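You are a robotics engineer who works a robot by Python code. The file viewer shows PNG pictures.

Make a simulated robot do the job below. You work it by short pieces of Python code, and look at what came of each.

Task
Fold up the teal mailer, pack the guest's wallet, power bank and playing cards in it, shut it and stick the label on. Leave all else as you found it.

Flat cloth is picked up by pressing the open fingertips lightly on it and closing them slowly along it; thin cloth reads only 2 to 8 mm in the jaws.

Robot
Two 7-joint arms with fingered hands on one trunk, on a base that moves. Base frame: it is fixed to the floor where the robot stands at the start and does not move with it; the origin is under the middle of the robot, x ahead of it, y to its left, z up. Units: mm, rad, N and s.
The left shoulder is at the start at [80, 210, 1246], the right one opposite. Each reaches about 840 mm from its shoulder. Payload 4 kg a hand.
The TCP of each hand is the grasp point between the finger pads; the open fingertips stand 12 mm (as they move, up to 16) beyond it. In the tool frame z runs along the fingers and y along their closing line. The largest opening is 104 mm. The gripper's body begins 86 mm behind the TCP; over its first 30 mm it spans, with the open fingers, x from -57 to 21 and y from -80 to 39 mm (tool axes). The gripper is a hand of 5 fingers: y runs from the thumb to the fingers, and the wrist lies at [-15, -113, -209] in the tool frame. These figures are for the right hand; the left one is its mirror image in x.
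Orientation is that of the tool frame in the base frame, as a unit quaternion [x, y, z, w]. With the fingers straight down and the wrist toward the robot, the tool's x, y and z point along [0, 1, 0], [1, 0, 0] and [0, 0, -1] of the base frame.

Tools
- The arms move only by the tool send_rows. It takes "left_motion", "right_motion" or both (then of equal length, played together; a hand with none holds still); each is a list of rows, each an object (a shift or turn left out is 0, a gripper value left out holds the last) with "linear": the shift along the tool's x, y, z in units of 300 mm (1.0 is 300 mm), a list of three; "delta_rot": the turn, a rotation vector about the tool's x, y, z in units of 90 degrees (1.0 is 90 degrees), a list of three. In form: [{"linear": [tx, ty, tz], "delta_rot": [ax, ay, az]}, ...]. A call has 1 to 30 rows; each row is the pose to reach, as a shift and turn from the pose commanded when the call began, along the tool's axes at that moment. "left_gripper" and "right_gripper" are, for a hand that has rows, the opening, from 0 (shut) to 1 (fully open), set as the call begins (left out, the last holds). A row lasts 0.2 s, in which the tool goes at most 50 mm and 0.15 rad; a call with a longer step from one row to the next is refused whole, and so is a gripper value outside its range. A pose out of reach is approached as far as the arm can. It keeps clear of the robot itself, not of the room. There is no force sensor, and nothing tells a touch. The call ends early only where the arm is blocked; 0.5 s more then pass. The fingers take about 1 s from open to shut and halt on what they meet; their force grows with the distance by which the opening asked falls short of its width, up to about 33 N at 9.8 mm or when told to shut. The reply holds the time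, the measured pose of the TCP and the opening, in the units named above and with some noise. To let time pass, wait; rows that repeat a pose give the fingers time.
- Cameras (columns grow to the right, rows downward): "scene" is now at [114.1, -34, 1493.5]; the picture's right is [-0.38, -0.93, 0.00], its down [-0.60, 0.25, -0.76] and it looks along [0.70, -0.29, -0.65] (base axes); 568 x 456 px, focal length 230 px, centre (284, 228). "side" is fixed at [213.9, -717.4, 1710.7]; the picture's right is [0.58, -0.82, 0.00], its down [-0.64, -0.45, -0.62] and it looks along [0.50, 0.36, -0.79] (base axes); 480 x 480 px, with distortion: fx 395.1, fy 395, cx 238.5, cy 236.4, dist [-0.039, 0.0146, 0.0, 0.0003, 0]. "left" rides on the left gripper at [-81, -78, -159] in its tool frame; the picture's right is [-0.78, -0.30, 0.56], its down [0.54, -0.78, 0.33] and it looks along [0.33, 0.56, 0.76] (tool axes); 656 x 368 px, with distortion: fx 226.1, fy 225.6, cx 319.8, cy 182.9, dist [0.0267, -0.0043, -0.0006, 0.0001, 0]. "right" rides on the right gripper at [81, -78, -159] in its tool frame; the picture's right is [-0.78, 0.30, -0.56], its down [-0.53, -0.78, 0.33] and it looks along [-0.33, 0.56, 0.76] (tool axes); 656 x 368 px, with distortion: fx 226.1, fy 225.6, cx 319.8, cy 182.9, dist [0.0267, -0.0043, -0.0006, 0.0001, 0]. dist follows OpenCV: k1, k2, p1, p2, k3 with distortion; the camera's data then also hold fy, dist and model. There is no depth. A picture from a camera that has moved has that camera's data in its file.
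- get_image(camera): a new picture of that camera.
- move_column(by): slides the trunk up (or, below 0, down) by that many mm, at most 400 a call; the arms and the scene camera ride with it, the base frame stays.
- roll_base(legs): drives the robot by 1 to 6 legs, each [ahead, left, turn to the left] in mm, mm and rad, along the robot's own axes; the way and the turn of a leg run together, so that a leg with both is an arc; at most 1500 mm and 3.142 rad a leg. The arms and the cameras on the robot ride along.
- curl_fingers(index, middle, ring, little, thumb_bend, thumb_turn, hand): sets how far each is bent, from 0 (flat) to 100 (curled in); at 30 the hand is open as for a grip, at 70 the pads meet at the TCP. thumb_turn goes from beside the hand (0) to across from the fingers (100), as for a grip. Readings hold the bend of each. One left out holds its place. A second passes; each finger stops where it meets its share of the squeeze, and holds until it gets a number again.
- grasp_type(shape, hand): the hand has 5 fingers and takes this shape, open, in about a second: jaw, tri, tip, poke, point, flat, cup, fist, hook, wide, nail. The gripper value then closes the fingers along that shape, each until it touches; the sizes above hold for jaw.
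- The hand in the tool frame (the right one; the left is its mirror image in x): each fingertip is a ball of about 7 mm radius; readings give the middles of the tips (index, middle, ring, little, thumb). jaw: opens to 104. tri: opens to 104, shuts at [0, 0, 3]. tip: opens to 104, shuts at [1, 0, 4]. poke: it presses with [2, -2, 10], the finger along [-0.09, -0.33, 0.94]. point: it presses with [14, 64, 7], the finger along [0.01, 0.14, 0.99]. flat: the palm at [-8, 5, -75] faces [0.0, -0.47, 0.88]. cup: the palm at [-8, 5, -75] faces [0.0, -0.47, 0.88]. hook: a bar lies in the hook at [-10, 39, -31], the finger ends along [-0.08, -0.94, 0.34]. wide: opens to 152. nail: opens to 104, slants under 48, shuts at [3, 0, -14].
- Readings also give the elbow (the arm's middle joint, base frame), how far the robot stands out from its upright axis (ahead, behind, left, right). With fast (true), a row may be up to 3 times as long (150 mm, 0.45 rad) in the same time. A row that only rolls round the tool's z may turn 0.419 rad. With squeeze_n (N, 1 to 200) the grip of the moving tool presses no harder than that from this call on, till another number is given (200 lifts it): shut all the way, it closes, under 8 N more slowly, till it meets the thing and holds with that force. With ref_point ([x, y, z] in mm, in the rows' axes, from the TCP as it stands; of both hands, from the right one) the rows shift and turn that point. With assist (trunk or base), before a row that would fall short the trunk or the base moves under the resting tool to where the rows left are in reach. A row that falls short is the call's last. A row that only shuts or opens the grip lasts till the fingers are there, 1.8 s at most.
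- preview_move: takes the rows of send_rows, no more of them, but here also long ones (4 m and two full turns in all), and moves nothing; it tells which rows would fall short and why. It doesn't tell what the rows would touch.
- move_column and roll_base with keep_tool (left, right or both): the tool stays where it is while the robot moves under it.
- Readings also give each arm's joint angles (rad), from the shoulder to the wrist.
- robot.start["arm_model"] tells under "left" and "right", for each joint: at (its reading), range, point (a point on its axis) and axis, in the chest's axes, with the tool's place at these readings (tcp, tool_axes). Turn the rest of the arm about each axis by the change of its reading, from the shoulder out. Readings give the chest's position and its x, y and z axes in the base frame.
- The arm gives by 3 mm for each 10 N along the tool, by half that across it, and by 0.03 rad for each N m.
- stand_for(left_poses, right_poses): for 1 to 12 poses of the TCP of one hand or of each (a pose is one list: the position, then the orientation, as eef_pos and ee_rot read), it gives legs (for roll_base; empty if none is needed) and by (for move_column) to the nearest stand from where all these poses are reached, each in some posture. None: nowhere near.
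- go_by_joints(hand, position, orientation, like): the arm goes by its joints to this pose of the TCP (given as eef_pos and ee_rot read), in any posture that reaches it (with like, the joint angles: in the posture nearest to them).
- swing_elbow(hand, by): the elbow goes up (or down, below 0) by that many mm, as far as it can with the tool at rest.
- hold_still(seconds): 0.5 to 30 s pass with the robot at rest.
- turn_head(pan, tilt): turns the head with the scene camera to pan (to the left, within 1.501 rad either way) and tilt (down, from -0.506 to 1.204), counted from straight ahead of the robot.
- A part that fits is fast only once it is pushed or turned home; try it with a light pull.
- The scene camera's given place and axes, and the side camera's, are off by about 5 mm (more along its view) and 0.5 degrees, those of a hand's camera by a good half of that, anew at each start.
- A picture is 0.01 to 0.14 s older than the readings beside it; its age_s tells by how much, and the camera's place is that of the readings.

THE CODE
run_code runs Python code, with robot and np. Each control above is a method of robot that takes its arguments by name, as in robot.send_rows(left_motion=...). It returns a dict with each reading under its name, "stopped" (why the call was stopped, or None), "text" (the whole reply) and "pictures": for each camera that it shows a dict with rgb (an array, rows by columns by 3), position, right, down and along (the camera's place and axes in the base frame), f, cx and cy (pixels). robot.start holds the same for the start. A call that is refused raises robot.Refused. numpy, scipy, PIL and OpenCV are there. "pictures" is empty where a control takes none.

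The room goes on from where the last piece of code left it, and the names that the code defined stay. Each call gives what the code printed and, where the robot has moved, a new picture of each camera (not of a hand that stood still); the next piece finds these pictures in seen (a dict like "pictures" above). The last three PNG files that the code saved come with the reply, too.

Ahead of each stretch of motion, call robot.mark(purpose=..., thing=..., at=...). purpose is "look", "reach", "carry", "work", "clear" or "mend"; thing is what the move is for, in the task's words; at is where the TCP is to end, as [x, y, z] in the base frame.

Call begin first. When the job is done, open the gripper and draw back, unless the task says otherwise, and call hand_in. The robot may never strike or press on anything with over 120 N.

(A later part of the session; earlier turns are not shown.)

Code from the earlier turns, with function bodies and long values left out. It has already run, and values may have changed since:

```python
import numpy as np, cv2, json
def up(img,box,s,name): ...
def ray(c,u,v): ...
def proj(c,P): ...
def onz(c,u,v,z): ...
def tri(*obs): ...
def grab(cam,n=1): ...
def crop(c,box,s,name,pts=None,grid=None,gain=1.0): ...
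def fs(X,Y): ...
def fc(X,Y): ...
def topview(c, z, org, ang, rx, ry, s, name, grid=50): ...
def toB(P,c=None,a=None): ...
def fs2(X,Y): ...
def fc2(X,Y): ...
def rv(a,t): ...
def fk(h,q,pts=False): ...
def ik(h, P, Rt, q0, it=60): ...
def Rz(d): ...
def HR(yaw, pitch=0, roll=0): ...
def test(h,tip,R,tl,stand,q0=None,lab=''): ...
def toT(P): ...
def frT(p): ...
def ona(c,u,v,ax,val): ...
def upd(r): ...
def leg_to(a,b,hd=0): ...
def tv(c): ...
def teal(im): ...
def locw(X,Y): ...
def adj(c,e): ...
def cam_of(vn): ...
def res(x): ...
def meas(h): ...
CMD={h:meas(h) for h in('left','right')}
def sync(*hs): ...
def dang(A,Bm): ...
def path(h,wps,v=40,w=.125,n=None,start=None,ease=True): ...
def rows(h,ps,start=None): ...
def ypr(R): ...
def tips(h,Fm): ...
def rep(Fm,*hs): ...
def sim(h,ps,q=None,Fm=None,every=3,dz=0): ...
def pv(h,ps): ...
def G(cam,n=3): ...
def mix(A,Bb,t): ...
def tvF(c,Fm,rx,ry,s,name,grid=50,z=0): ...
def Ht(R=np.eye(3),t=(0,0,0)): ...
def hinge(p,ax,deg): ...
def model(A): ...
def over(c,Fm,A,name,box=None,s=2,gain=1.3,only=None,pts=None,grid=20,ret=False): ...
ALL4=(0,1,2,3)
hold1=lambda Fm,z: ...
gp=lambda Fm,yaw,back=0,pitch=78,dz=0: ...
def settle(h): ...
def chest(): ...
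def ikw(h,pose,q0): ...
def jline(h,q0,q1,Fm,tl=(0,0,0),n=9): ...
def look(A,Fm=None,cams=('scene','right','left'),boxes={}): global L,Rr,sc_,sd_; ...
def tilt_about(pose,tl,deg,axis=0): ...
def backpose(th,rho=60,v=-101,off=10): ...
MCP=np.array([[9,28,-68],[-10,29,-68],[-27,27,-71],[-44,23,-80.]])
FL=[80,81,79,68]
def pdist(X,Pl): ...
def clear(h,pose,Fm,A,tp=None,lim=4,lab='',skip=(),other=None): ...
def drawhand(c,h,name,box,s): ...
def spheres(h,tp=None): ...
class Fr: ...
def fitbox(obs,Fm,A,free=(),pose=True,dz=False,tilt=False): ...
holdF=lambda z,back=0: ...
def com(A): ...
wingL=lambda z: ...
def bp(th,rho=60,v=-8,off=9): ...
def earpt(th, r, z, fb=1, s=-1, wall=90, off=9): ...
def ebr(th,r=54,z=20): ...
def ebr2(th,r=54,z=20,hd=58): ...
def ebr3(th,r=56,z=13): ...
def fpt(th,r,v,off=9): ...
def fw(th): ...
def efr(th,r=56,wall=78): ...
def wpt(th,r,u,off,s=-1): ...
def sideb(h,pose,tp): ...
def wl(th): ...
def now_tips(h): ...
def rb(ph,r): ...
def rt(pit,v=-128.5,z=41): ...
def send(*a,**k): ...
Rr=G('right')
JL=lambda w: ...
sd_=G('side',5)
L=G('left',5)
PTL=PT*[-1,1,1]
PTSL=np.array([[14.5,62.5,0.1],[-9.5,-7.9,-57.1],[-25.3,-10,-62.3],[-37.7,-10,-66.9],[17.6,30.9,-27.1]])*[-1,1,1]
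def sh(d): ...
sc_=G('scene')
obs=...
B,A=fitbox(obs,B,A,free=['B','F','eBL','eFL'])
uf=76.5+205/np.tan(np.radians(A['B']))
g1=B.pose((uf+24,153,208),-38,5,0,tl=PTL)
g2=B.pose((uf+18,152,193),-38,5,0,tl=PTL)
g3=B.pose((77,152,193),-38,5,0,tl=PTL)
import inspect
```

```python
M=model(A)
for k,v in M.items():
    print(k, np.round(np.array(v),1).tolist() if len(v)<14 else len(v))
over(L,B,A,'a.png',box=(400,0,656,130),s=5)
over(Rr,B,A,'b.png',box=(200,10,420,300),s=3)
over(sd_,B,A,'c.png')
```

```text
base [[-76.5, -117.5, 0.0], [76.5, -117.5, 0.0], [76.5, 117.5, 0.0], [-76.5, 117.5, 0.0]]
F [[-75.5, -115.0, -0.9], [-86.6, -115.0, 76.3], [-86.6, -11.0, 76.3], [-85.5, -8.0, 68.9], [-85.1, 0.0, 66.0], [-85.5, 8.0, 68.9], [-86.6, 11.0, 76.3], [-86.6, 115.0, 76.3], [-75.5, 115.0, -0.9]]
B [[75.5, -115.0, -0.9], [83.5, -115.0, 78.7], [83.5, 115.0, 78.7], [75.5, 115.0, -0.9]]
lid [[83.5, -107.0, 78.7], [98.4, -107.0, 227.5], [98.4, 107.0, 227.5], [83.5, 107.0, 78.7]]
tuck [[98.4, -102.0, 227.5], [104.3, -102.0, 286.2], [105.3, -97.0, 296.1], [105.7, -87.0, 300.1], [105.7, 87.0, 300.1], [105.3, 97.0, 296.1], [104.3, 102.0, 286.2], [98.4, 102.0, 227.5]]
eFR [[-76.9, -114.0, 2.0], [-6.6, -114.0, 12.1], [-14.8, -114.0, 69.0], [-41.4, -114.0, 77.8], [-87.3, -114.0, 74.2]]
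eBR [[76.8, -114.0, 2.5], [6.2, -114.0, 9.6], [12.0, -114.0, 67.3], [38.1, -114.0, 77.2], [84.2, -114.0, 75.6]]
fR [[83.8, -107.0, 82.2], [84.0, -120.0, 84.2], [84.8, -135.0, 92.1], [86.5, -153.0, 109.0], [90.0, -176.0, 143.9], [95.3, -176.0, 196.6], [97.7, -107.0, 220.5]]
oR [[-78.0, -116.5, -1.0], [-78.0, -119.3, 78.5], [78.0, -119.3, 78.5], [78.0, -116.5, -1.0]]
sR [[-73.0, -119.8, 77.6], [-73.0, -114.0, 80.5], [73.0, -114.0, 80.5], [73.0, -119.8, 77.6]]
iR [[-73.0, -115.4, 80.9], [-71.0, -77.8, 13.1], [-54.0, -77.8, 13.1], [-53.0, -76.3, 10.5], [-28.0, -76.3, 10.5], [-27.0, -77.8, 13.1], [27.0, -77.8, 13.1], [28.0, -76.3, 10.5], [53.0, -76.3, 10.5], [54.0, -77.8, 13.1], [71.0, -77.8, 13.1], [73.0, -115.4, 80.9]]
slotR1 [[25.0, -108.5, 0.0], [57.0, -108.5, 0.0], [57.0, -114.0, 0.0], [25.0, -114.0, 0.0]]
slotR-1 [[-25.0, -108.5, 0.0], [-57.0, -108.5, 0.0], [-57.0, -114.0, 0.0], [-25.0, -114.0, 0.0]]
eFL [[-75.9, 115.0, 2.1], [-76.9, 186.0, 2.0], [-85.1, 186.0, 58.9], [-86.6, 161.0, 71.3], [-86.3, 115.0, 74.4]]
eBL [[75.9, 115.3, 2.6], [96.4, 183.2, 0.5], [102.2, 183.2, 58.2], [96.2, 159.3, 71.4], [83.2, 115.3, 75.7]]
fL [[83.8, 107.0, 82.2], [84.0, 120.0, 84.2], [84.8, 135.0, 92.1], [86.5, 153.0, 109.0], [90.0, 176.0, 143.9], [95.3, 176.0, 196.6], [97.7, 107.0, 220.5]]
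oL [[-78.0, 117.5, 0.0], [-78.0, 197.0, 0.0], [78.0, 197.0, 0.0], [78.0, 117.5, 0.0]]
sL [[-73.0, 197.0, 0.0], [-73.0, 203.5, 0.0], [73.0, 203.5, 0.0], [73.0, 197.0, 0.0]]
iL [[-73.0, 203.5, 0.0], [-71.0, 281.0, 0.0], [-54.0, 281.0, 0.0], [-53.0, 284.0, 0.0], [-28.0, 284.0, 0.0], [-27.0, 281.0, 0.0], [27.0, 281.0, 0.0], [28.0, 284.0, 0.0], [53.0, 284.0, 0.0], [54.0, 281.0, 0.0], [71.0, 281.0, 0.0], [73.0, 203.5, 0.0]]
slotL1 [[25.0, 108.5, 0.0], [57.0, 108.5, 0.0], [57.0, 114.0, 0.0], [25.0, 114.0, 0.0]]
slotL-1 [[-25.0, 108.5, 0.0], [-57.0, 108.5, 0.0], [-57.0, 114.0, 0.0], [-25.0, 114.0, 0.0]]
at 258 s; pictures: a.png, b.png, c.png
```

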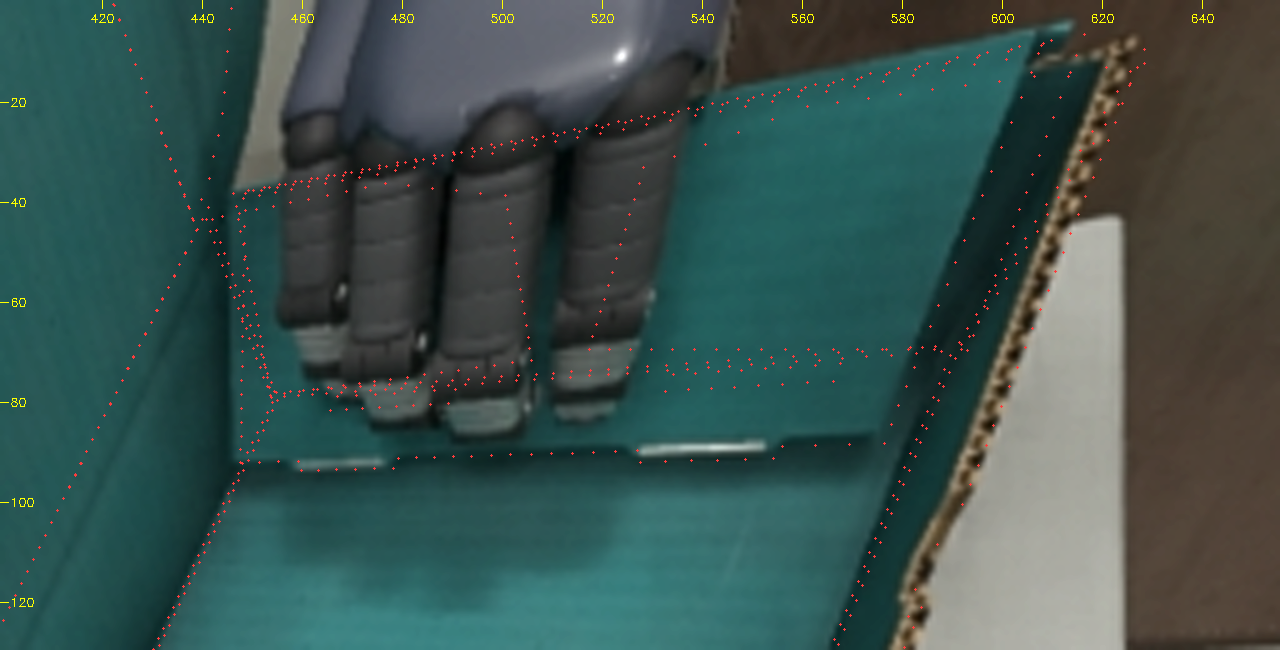

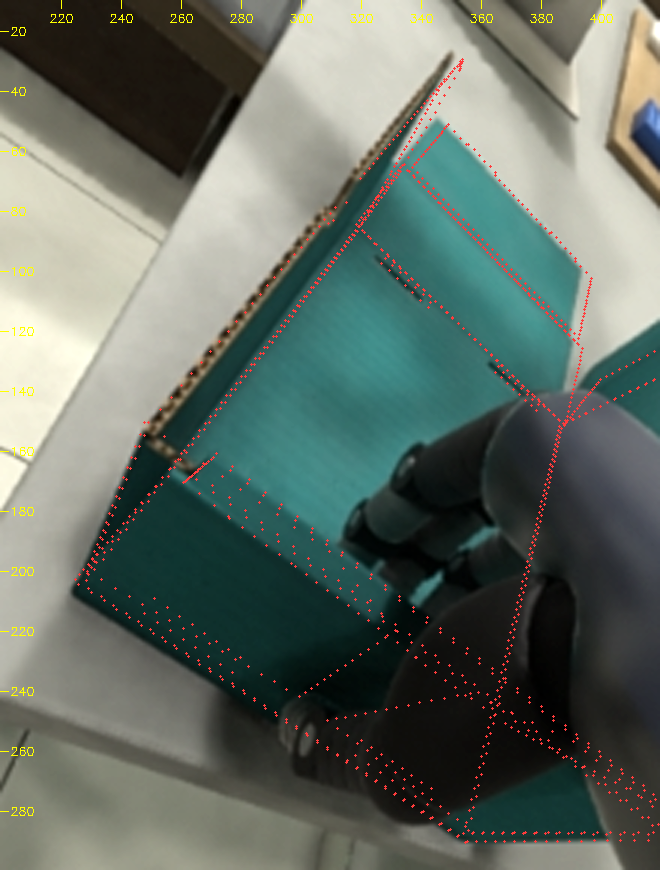

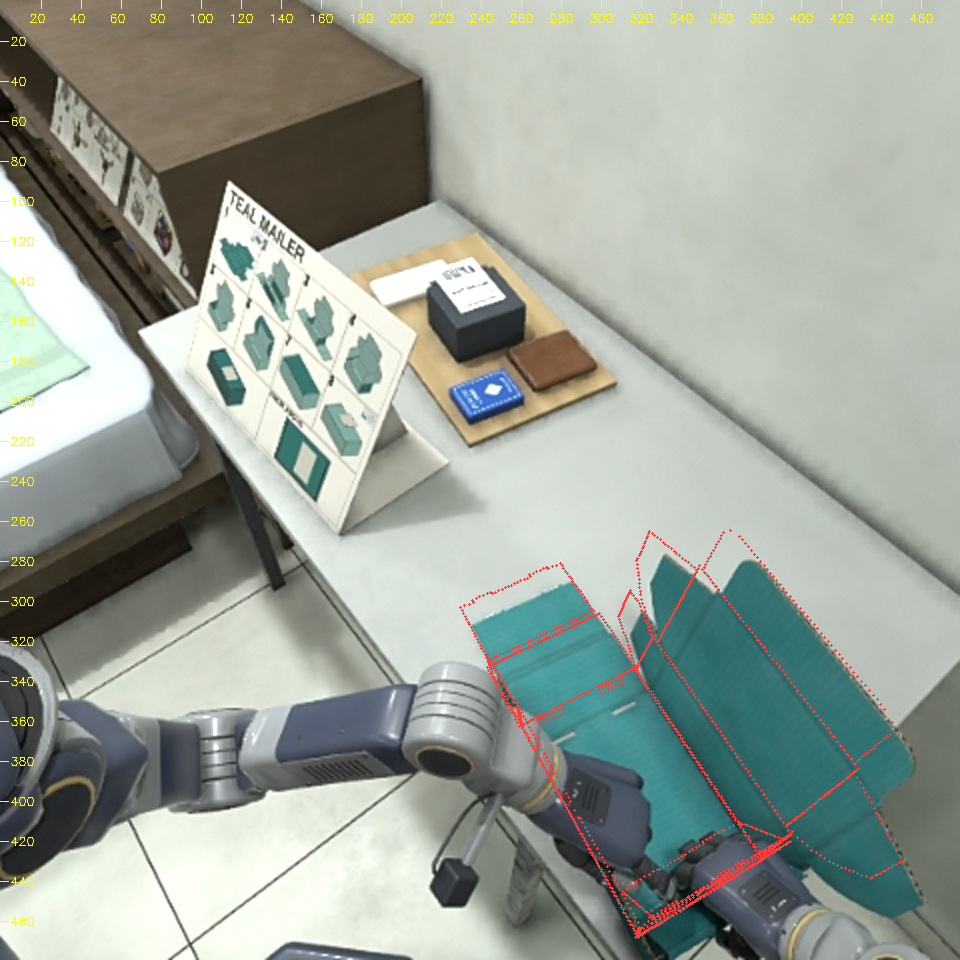

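```python
A['B']=90
obs=[(Rr,(224,207),'base',0),(Rr,(350,28),'eFL',2),(Rr,(347,50),'iL',1),(Rr,(394,101),'iL',10),(L,(358,299),'iL',10),(L,(625,7),'F',1),(L,(521,304),'eFL',2)]
try:
    print(fitbox(obs,B,A,free=('F',)))
except Exception as e: print(e)
```

```text
Fr(121.7,134.4,-10.2,z0.0,rx-0.0,ry0.0) {'F': 82.0} res [1.3, 0.3, -0.2, 2.6, -1.1, -1.5, 0.3, -1.4, 0.9, 1.8, 1.9, 0.6, -1.1, -1.6]
(Fr(121.7,134.4,-10.2,z0.0,rx-0.0,ry0.0), {'B': 90, 'eBR': 90, 'eBL': np.float64(-16.887555428384605), 'F': np.float64(82.03111900955135), 'eFR': 90, 'eFL': np.float64(-0.8239094569887926), 'oR': 88, 'sR': 65, 'iR': 88, 'lid': 0})
at 258 s; pictures: none, as the robot has not moved
```

```python
B=Fr(121.7,134.4,-10.2);A['F']=82
print(MCP,FL,PTL)
t0=tips('left',B)[0];print(t0)
k1=B.pose(t0+[7,22,26],-39,5,0,PTL)
k2=B.pose([35,165,215],-38,5,0,PTL)
k3=B.pose([-85,10,130],-36,5,0,PTL)
k4=B.pose([-108,-52,88],-35,5,0,PTL)
k5=B.pose([-100,-58,73],-35,5,0,PTL)
k6=B.pose([-84,-58,65],-35,5,0,PTL)
ps=path('left',[k1,k2,k3,k4,k5],v=40)
print(len(ps))
for i,p in enumerate(ps): clear('left',p,B,A,PTSL,lab=str(i)+str(B.l(p[0]+p[1]@PTL).round()),other=(CMD['right'],None))
clear('left',k6,B,A,PTSL,other=(CMD['right'],None))
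sim('left',ps+[k6])
```

```text
[[  9.  28. -68.]
 [-10.  29. -68.]
 [-27.  27. -71.]
 [-44.  23. -80.]] [80, 81, 79, 68] [-14.2  62.3   0.5]
[ 81.7 151.3 193.8]
12
0[ 89. 166. 213.] {}
1[ 74. 175. 219.] {}
2[ 33. 164. 215.] {}
3[  6. 145. 207.] {}
4[-18. 121. 195.] {}
5[-38.  93. 179.] {}
6[-57.  63. 162.] {}
7[-73.  33. 144.] {}
8[-88.   4. 127.] {}
9[-104.  -28.  109.] {}
10[-108.  -53.   87.] {}
11[-100.  -58.   73.] {}
 {'idxD:F': -9}
0 err 0 0.00 [0.53, 1.07, -0.53, 1.27, 1.05, -1.61, -0.6] el [-99. 481. 220.] wr [135. 448. 407.]
3 err 0 0.00 [0.65, 0.87, -0.55, 1.68, 1.03, -1.74, -0.45] el [-147.  485.  173.] wr [ 45. 439. 401.]
6 err 0 0.00 [0.65, 0.57, -0.69, 2.04, 0.84, -1.73, -0.29] el [-203.  444.  119.] wr [-34. 367. 356.]
9 err 0 0.00 [0.59, 0.2, -0.93, 2.21, 0.43, -1.61, -0.24] el [-282.  382.   84.] wr [-100.  285.  303.]
12 err 0 0.00 [0.54, 0.13, -1.0, 2.07, 0.31, -1.42, -0.24] el [-297.  371.   82.] wr [-87. 250. 259.]
at 258 s; pictures: none, as the robot has not moved
```

```python
k0=B.pose(t0+[6,5,7],-38.3,5,0,PTL)
ps=[k0]+path('left',[k1,k2,k3,k4,k5],v=40,start=k0)
robot.mark(purpose='reach',thing='front wall of the teal mailer',at=k5[0].tolist())
send(left=ps)
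robot.mark(purpose='work',thing='front wall of the teal mailer',at=k6[0].tolist())
send(left=path('left',[k6],v=5))
rep(B)
A['F']=90
look(A,B,boxes={'right':((200,10,420,300),3)})
```

```text
left tcp [-127.2  -11.1   61.6] ypr [-35.2   5.   -0.3] dev [-0.5 -0.4  1.5] 0.006 w 96.0 [30.0, 100.0, 100.0, 100.0, 99.0, 88.0] 
   tips [[-84.9, -58.2, 66.7], [-131.3, 4.2, 118.2], [-123.8, 18.9, 122.9], [-119.3, 28.4, 126.6], [-113.1, -41.4, 90.7]] 
   q [0.511, 0.122, -0.96, 2.073, 0.319, -1.431, -0.248] elbow [-297.3  371.1   83.3]
right tcp [  -9.8 -103.7   36.1] ypr [94.3  3.7  0. ] dev [-0.9 -1.2  0.1] 0.005 w 32.8 [57.0, 57.0, 57.0, 57.0, 58.0, 100.0] 
   tips [[-18.1, -79.7, 33.6], [-0.2, -78.9, 33.6], [16.3, -78.0, 37.5], [30.1, -75.9, 49.1], [-7.2, -127.7, 31.8]] 
   q [0.428, 0.576, -0.567, 1.426, 0.995, -1.648, -1.14] elbow [-178.8 -150.7  121.9]
at 262 s; pictures: scene, left, side, a.png, b.png, c.png
```

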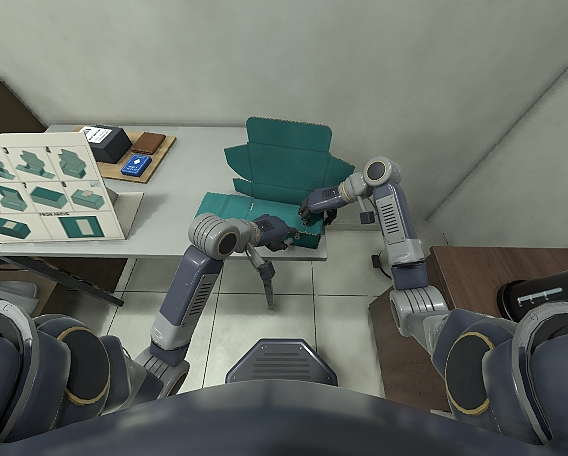

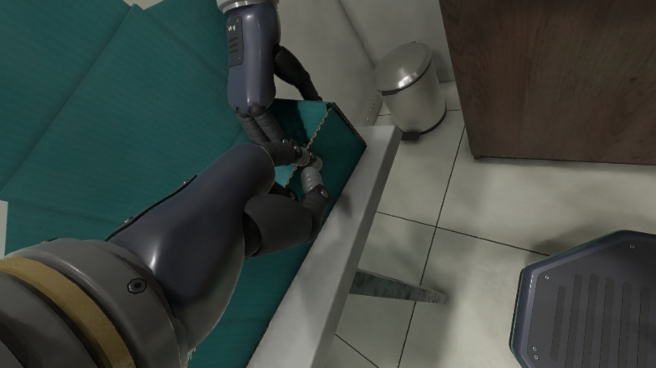

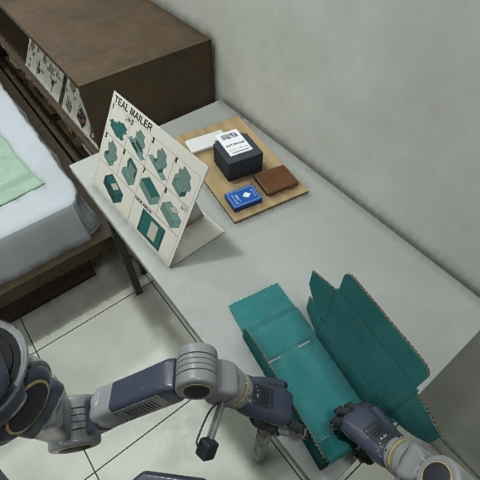

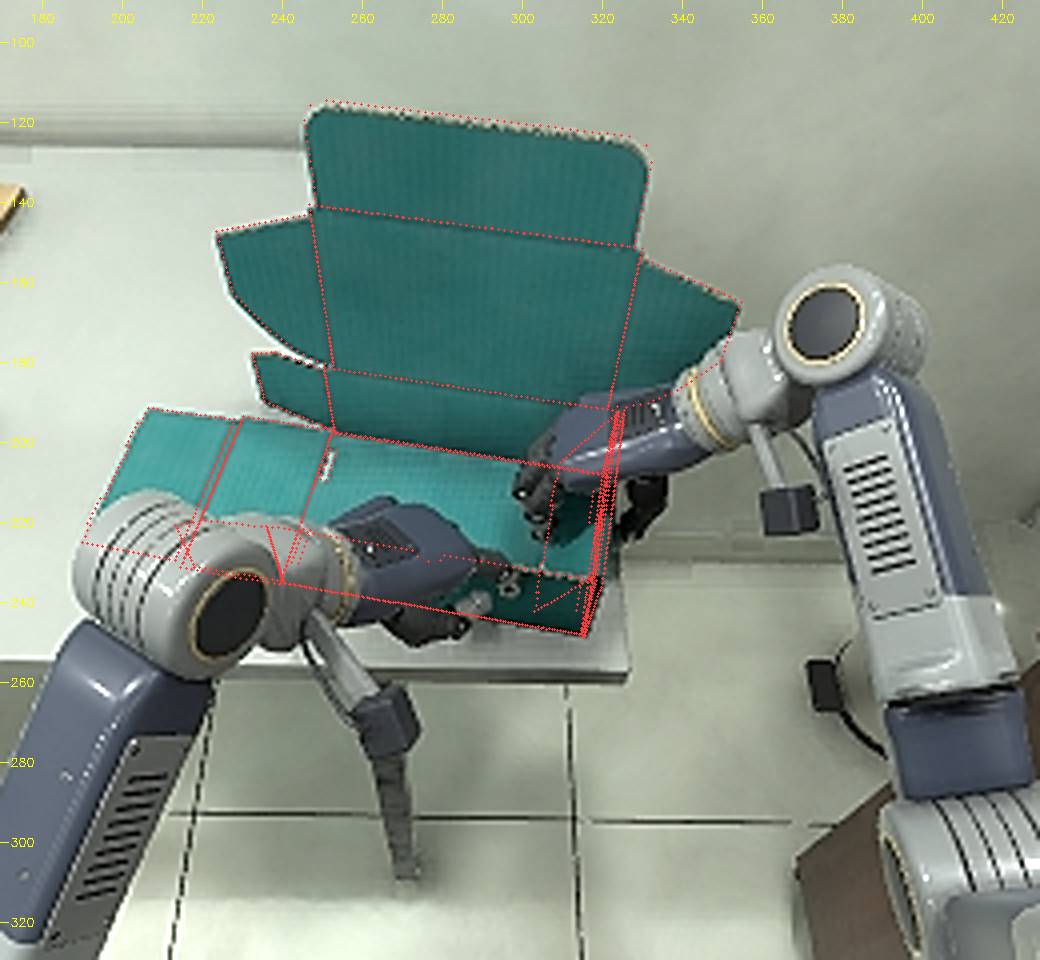

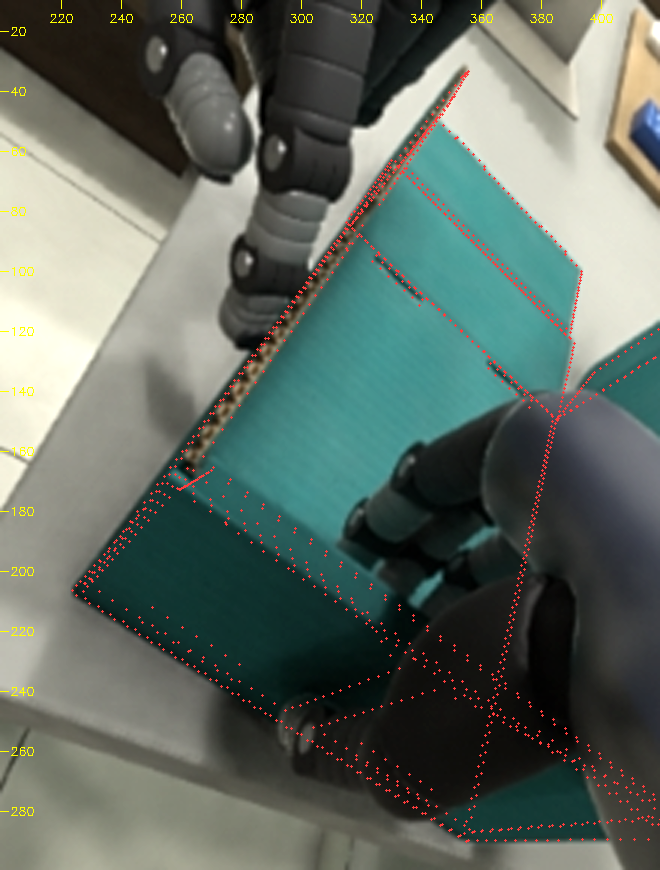

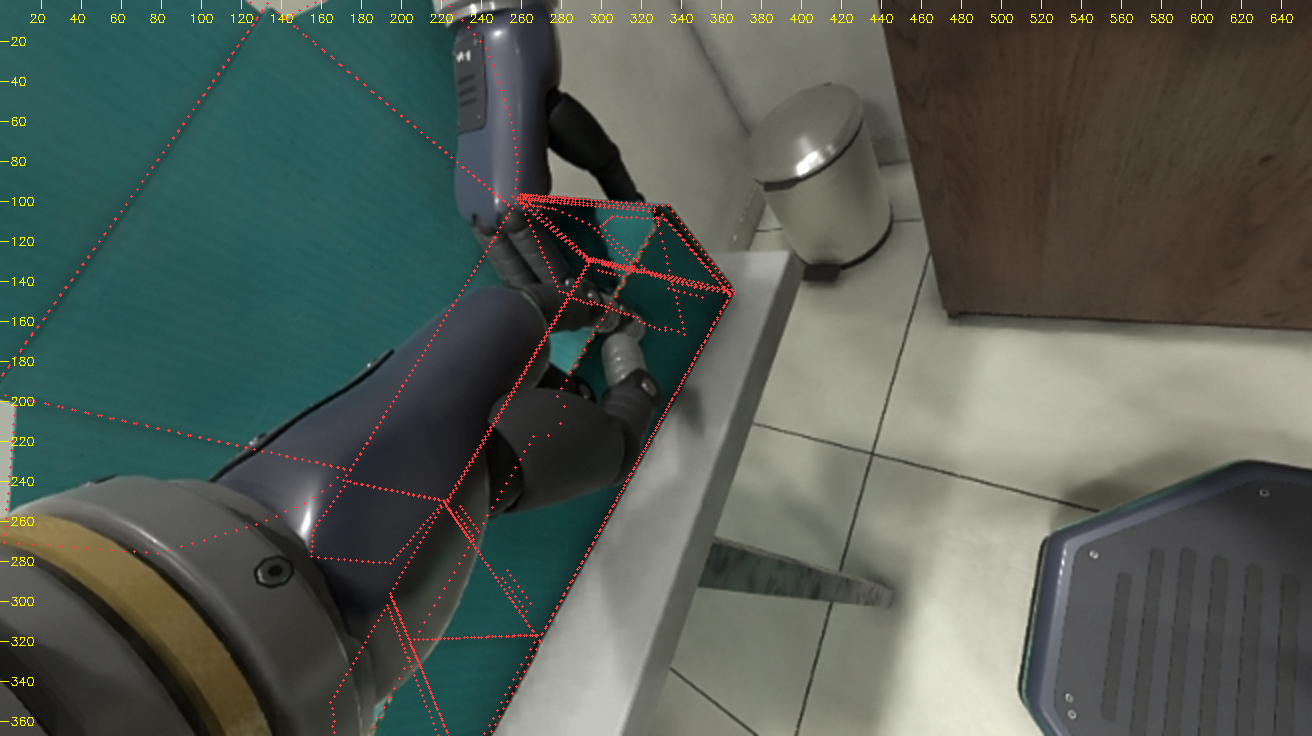

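```python
pc1=B.pose([-9,-114.8,33],92.5,3.6,0)
robot.mark(purpose='work',thing='right side wall of the teal mailer',at=pc1[0].tolist())
send(right=path('right',[pc1],n=4,ease=False)+[pc1]*6,rg=0)
rep(B)
A.update(oR=90,sR=85,iR=95)
look(A,B,boxes={'right':((200,100,420,300),5),'left':((220,60,400,200),6)})
```

```text
left tcp [-127.2  -11.2   61.7] ypr [-35.2   5.   -0.3] dev [-0.4 -0.5  1.6] 0.006 w 0.0 [28.0, 100.0, 100.0, 100.0, 99.0, 88.0] 
   tips [[-84.0, -58.5, 67.5], [-131.2, 4.1, 118.3], [-123.7, 18.8, 123.0], [-119.3, 28.3, 126.7], [-113.1, -41.5, 90.8]] 
   q [0.511, 0.122, -0.96, 2.073, 0.318, -1.431, -0.246] elbow [-298.5  367.9   81.4]
right tcp [  -9.6 -114.2   32.4] ypr [92.9  3.4  0. ] dev [-0.6  0.6 -0.6] 0.008 w 12.0 [67.0, 68.0, 69.0, 68.0, 67.0, 100.0] 
   tips [[-16.2, -101.6, 30.3], [1.8, -101.9, 31.2], [18.2, -101.9, 34.2], [31.5, -100.3, 45.2], [-12.0, -119.3, 32.2]] 
   q [0.454, 0.557, -0.564, 1.44, 0.979, -1.655, -1.143] elbow [-181.8 -151.6  120.3]
at 264 s; pictures: scene, right, left, side, a.png, b.png, c.png
```

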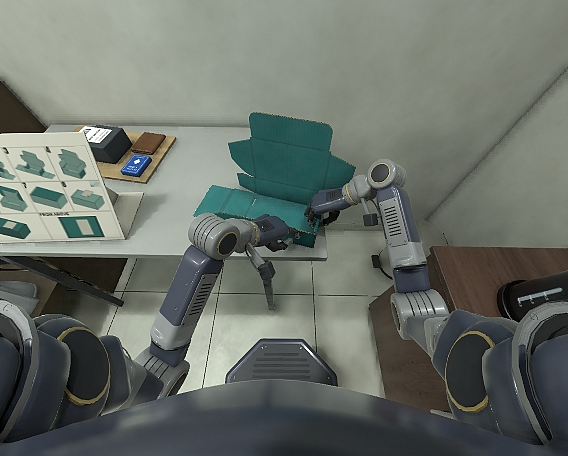

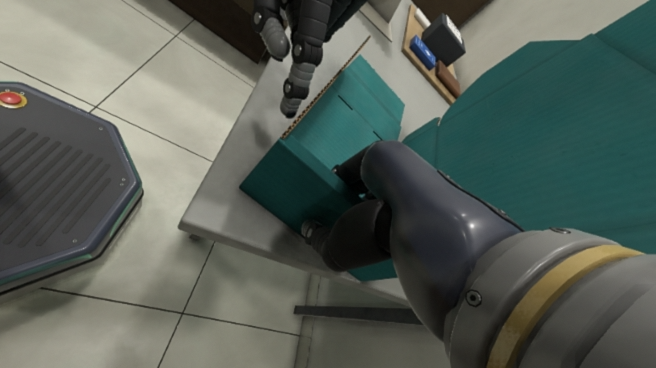

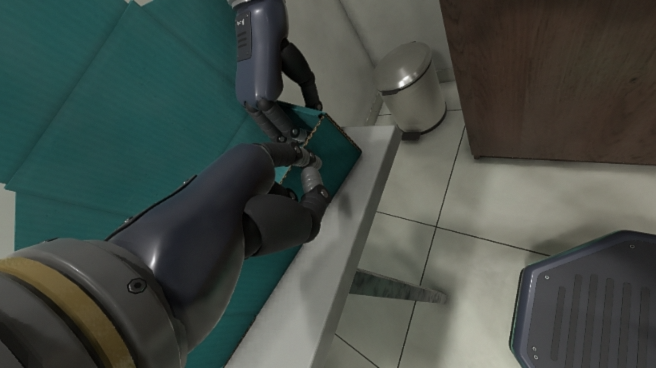

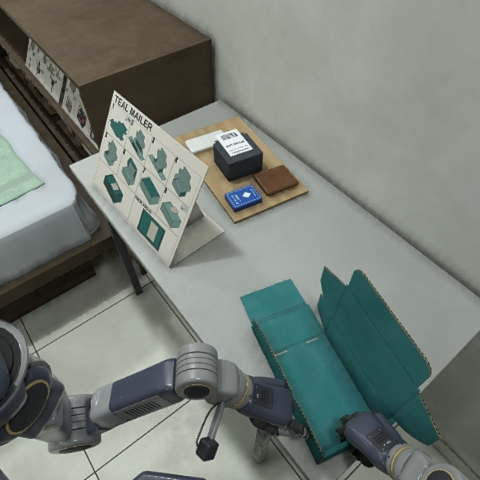

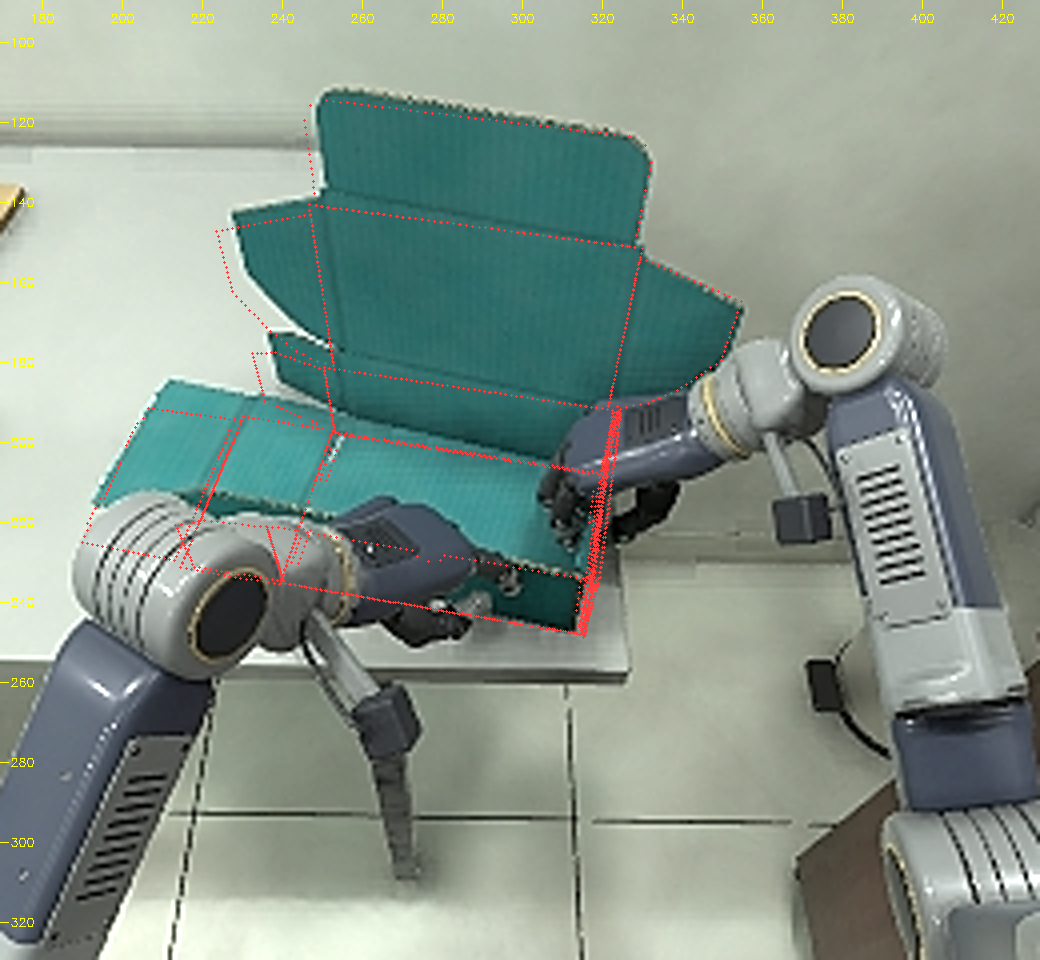

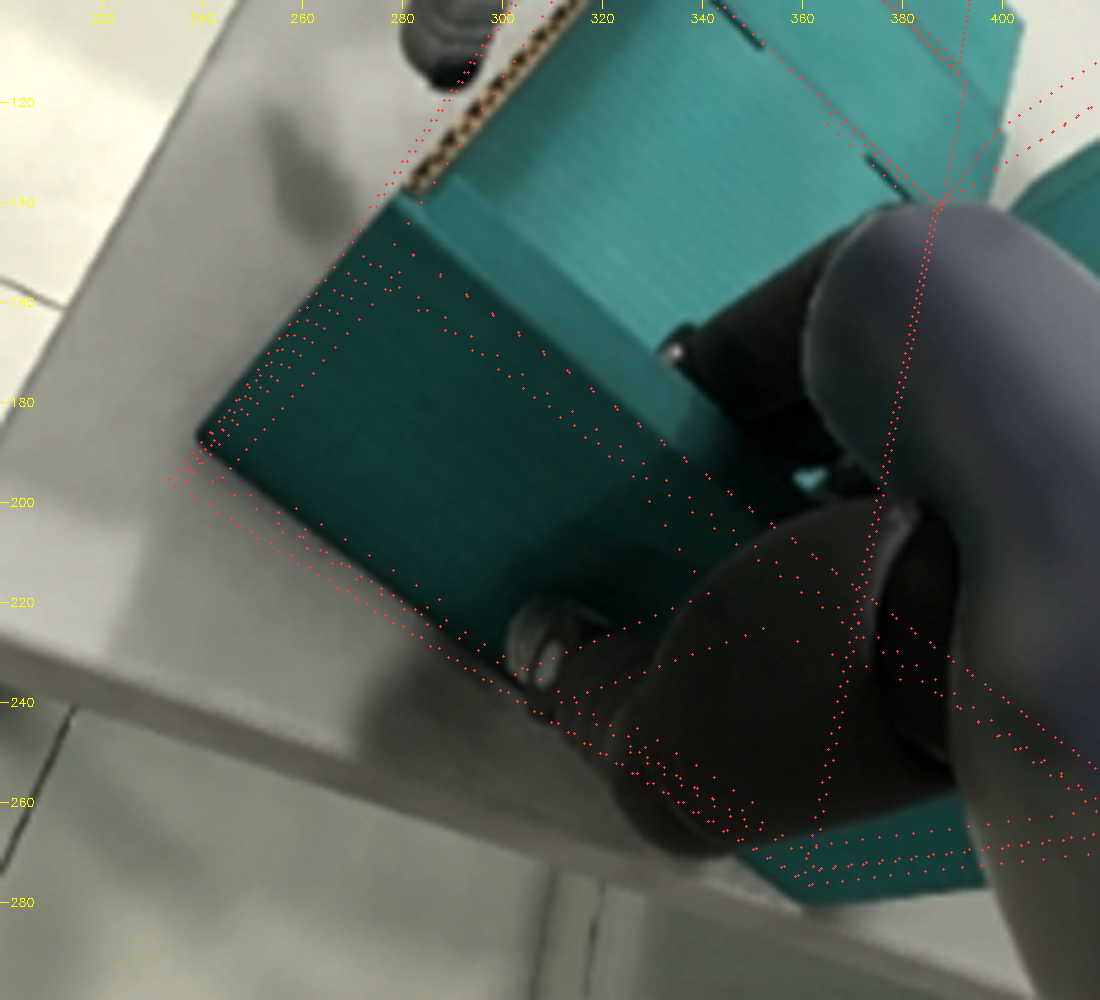

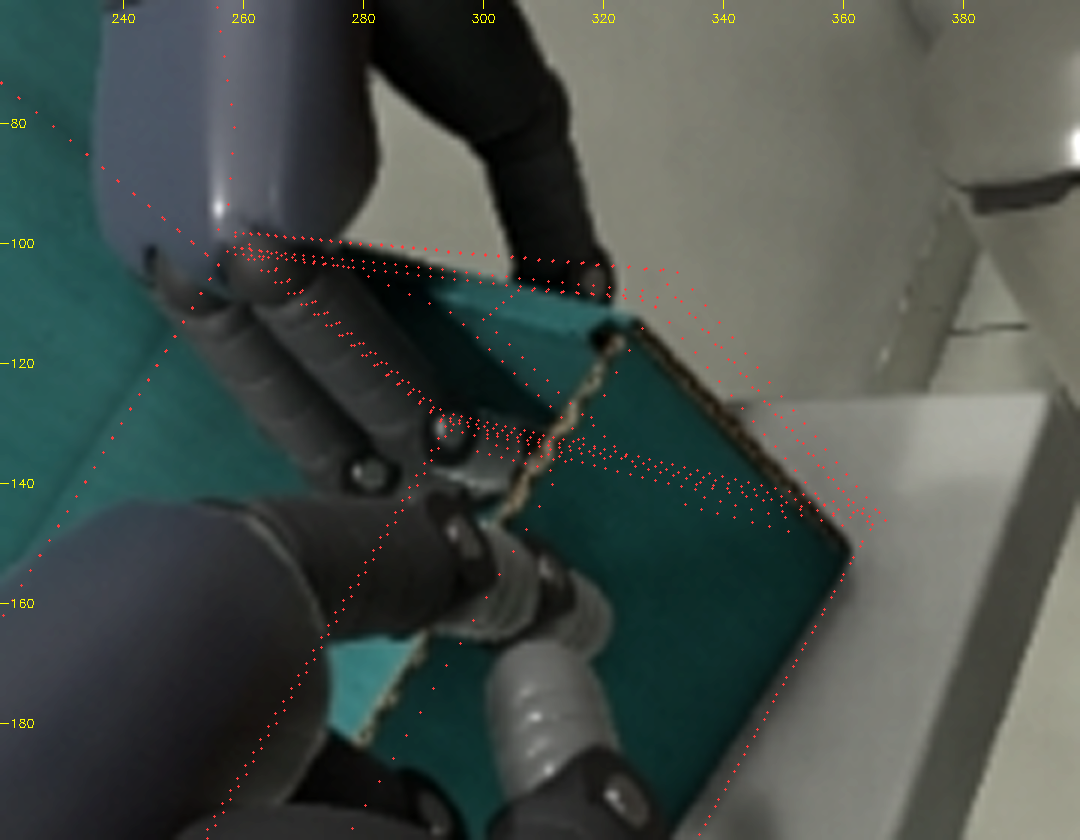

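```python
r=robot.get_image(camera='right');print([k for k in r]);upd(r);rep(B)
Rr=G('right',4);L=G('left',4);sd_=G('side');sc_=G('scene')
over(Rr,B,None,'a.png',box=(220,20,420,220),s=5,grid=10)
over(L,B,None,'b.png',box=(280,90,380,170),s=10,grid=10,gain=1.8)
over(sd_,B,A,'c.png',box=(220,250,480,480),s=4)
```

```text
['stopped', 'text', 'taken', 'pictures']
left tcp [-127.2  -11.2   61.7] ypr [-35.2   5.   -0.3] dev [-0.4 -0.5  1.6] 0.006 w 0.0 [28.0, 100.0, 100.0, 100.0, 99.0, 88.0] 
   tips [[-84.0, -58.5, 67.5], [-131.2, 4.1, 118.3], [-123.7, 18.8, 123.0], [-119.3, 28.3, 126.7], [-113.1, -41.5, 90.8]] 
   q [0.511, 0.122, -0.96, 2.073, 0.318, -1.431, -0.246] elbow [-298.5  367.9   81.4]
right tcp [  -9.6 -114.2   32.4] ypr [92.9  3.4  0. ] dev [-0.6  0.6 -0.6] 0.008 w 12.0 [67.0, 68.0, 69.0, 68.0, 67.0, 100.0] 
   tips [[-16.2, -101.6, 30.3], [1.8, -101.9, 31.2], [18.2, -101.9, 34.2], [31.5, -100.3, 45.2], [-12.0, -119.3, 32.2]] 
   q [0.454, 0.557, -0.564, 1.44, 0.979, -1.655, -1.143] elbow [-181.8 -151.6  120.3]
at 264 s; pictures: a.png, b.png, c.png
```

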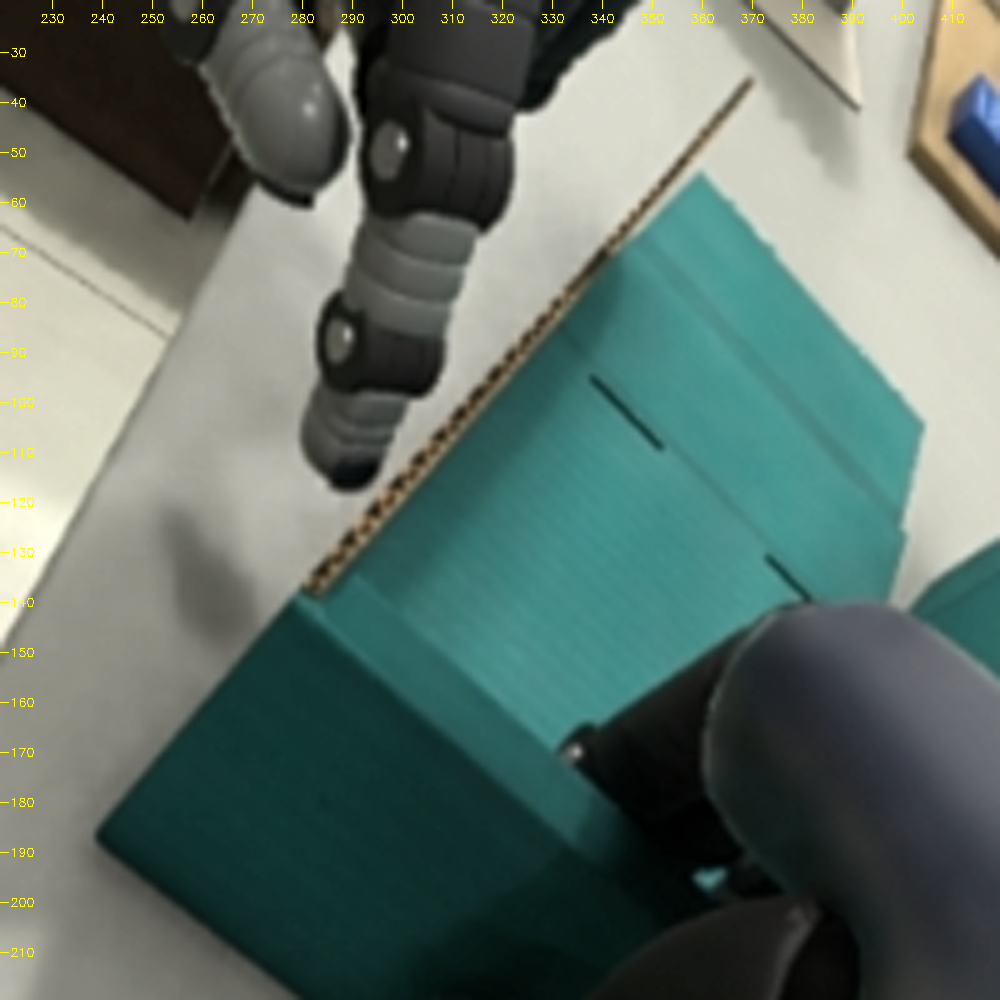

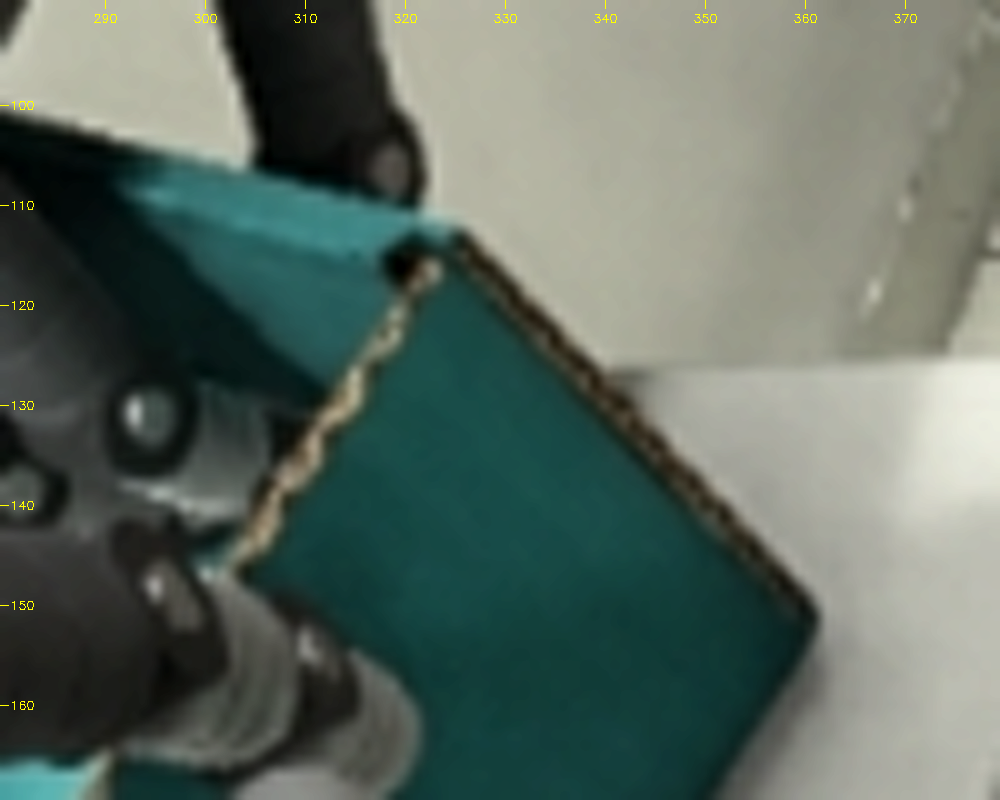

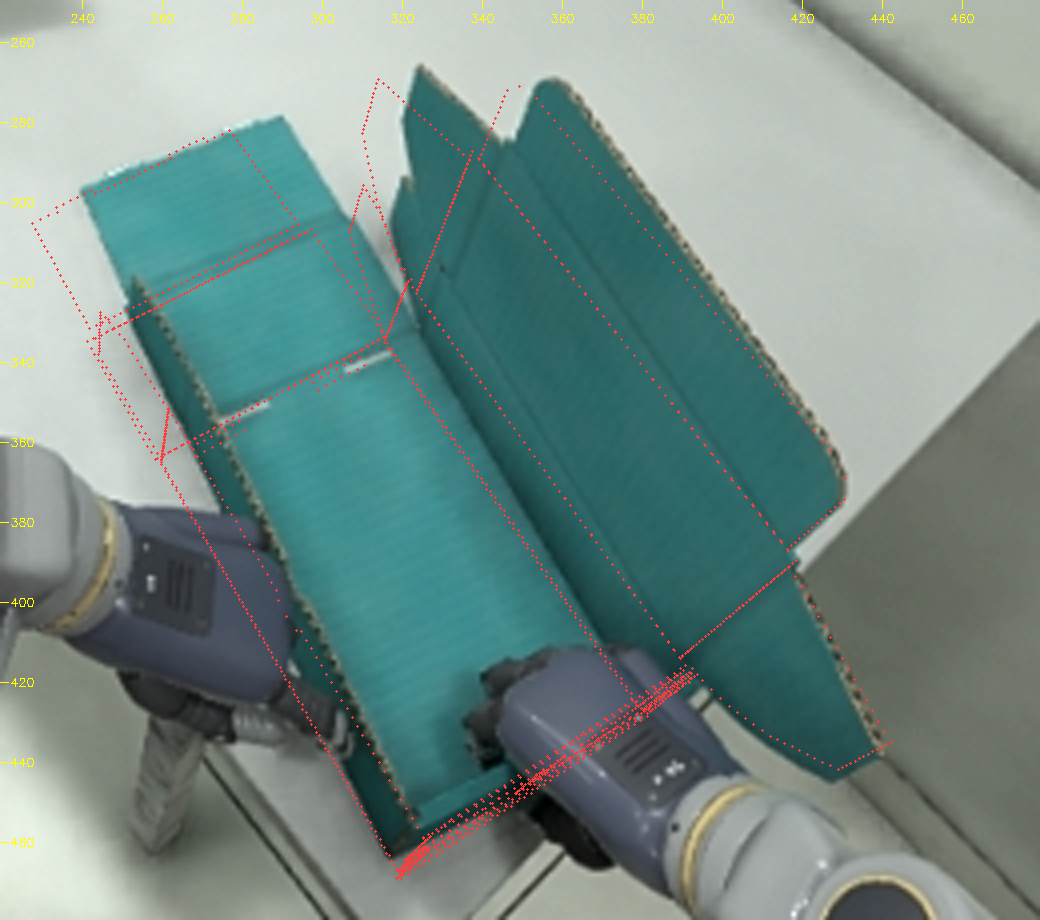

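```python
obs=[(Rr,(239.5,187),'base',0),(Rr,(283,138),'F',1),(Rr,(369.5,35.5),'eFL',2),(Rr,(360,54),'iL',1),(Rr,(404,104),'iL',10),
(L,(361,151.5),'base',0),(L,(322.5,116),'F',1),
(sd_,(239.5,296.5),'iL',1),(sd_,(290,278.5),'iL',10),(sd_,(324,265.5),'fL',5),(sd_,(440.5,438),'fR',5),(sd_,(316.5,464),'base',0)]
B2,A2=fitbox(obs,B,A,free=('F','B'),tilt=True)
B3,A3=fitbox(obs,B,A,free=('F','B'))
for nm,(a,b) in dict(out=((279,138.5),(325.5,112.3)),inn=((291,135),(318,113.8))).items():
    X=tri((Rr,*a),(L,*b));print(nm,X, B2.l(X if not isinstance(X,tuple) else X[0]))
print(tips('right',B2).round(1))
over(Rr,B2,A2,'a.png',box=(220,90,380,250),s=6,grid=10)
over(L,B2,A2,'b.png',box=(280,90,380,170),s=10,grid=10,gain=1.8)
```

```text
Fr(131.5,136.0,-15.4,z1.3,rx-0.4,ry0.6) {'F': 89.0, 'B': 90.7} res [1.8, -1.3, 0.3, 0.1, -0.5, 1.8, -0.1, -1.1, 0.6, 0.4, 0.5, -0.2, 2.0, -1.2, -0.9, 0.2, -0.8, -0.2, 0.7, 0.2, -0.5, 0.1, -0.1, -0.3]
Fr(132.2,137.1,-15.3,z0.0,rx-0.0,ry0.0) {'F': 89.5, 'B': 90.1} res [1.9, -0.6, -0.8, 2.3, -0.8, 2.2, 0.0, -1.2, 1.2, -0.2, 0.7, 1.6, 3.0, 1.0, -1.1, -0.1, -0.9, -0.9, 0.9, -0.0, -0.6, 0.2, -0.4, -0.8]
out (array([ 401.7, -773.2,  923.1]), [0.8, 0.8]) [ -78.2 -117.7   77.8]
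inn (array([ 407.9, -770.7,  926.8]), [0.6, 0.6]) [ -74.3 -112.3   81.6]
[[ -16.3 -107.    28. ]
 [   1.6 -105.7   29.1]
 [  17.9 -104.2   32.4]
 [  31.  -101.6   43.5]
 [ -10.5 -124.3   29.9]]
at 264 s; pictures: a.png, b.png
```

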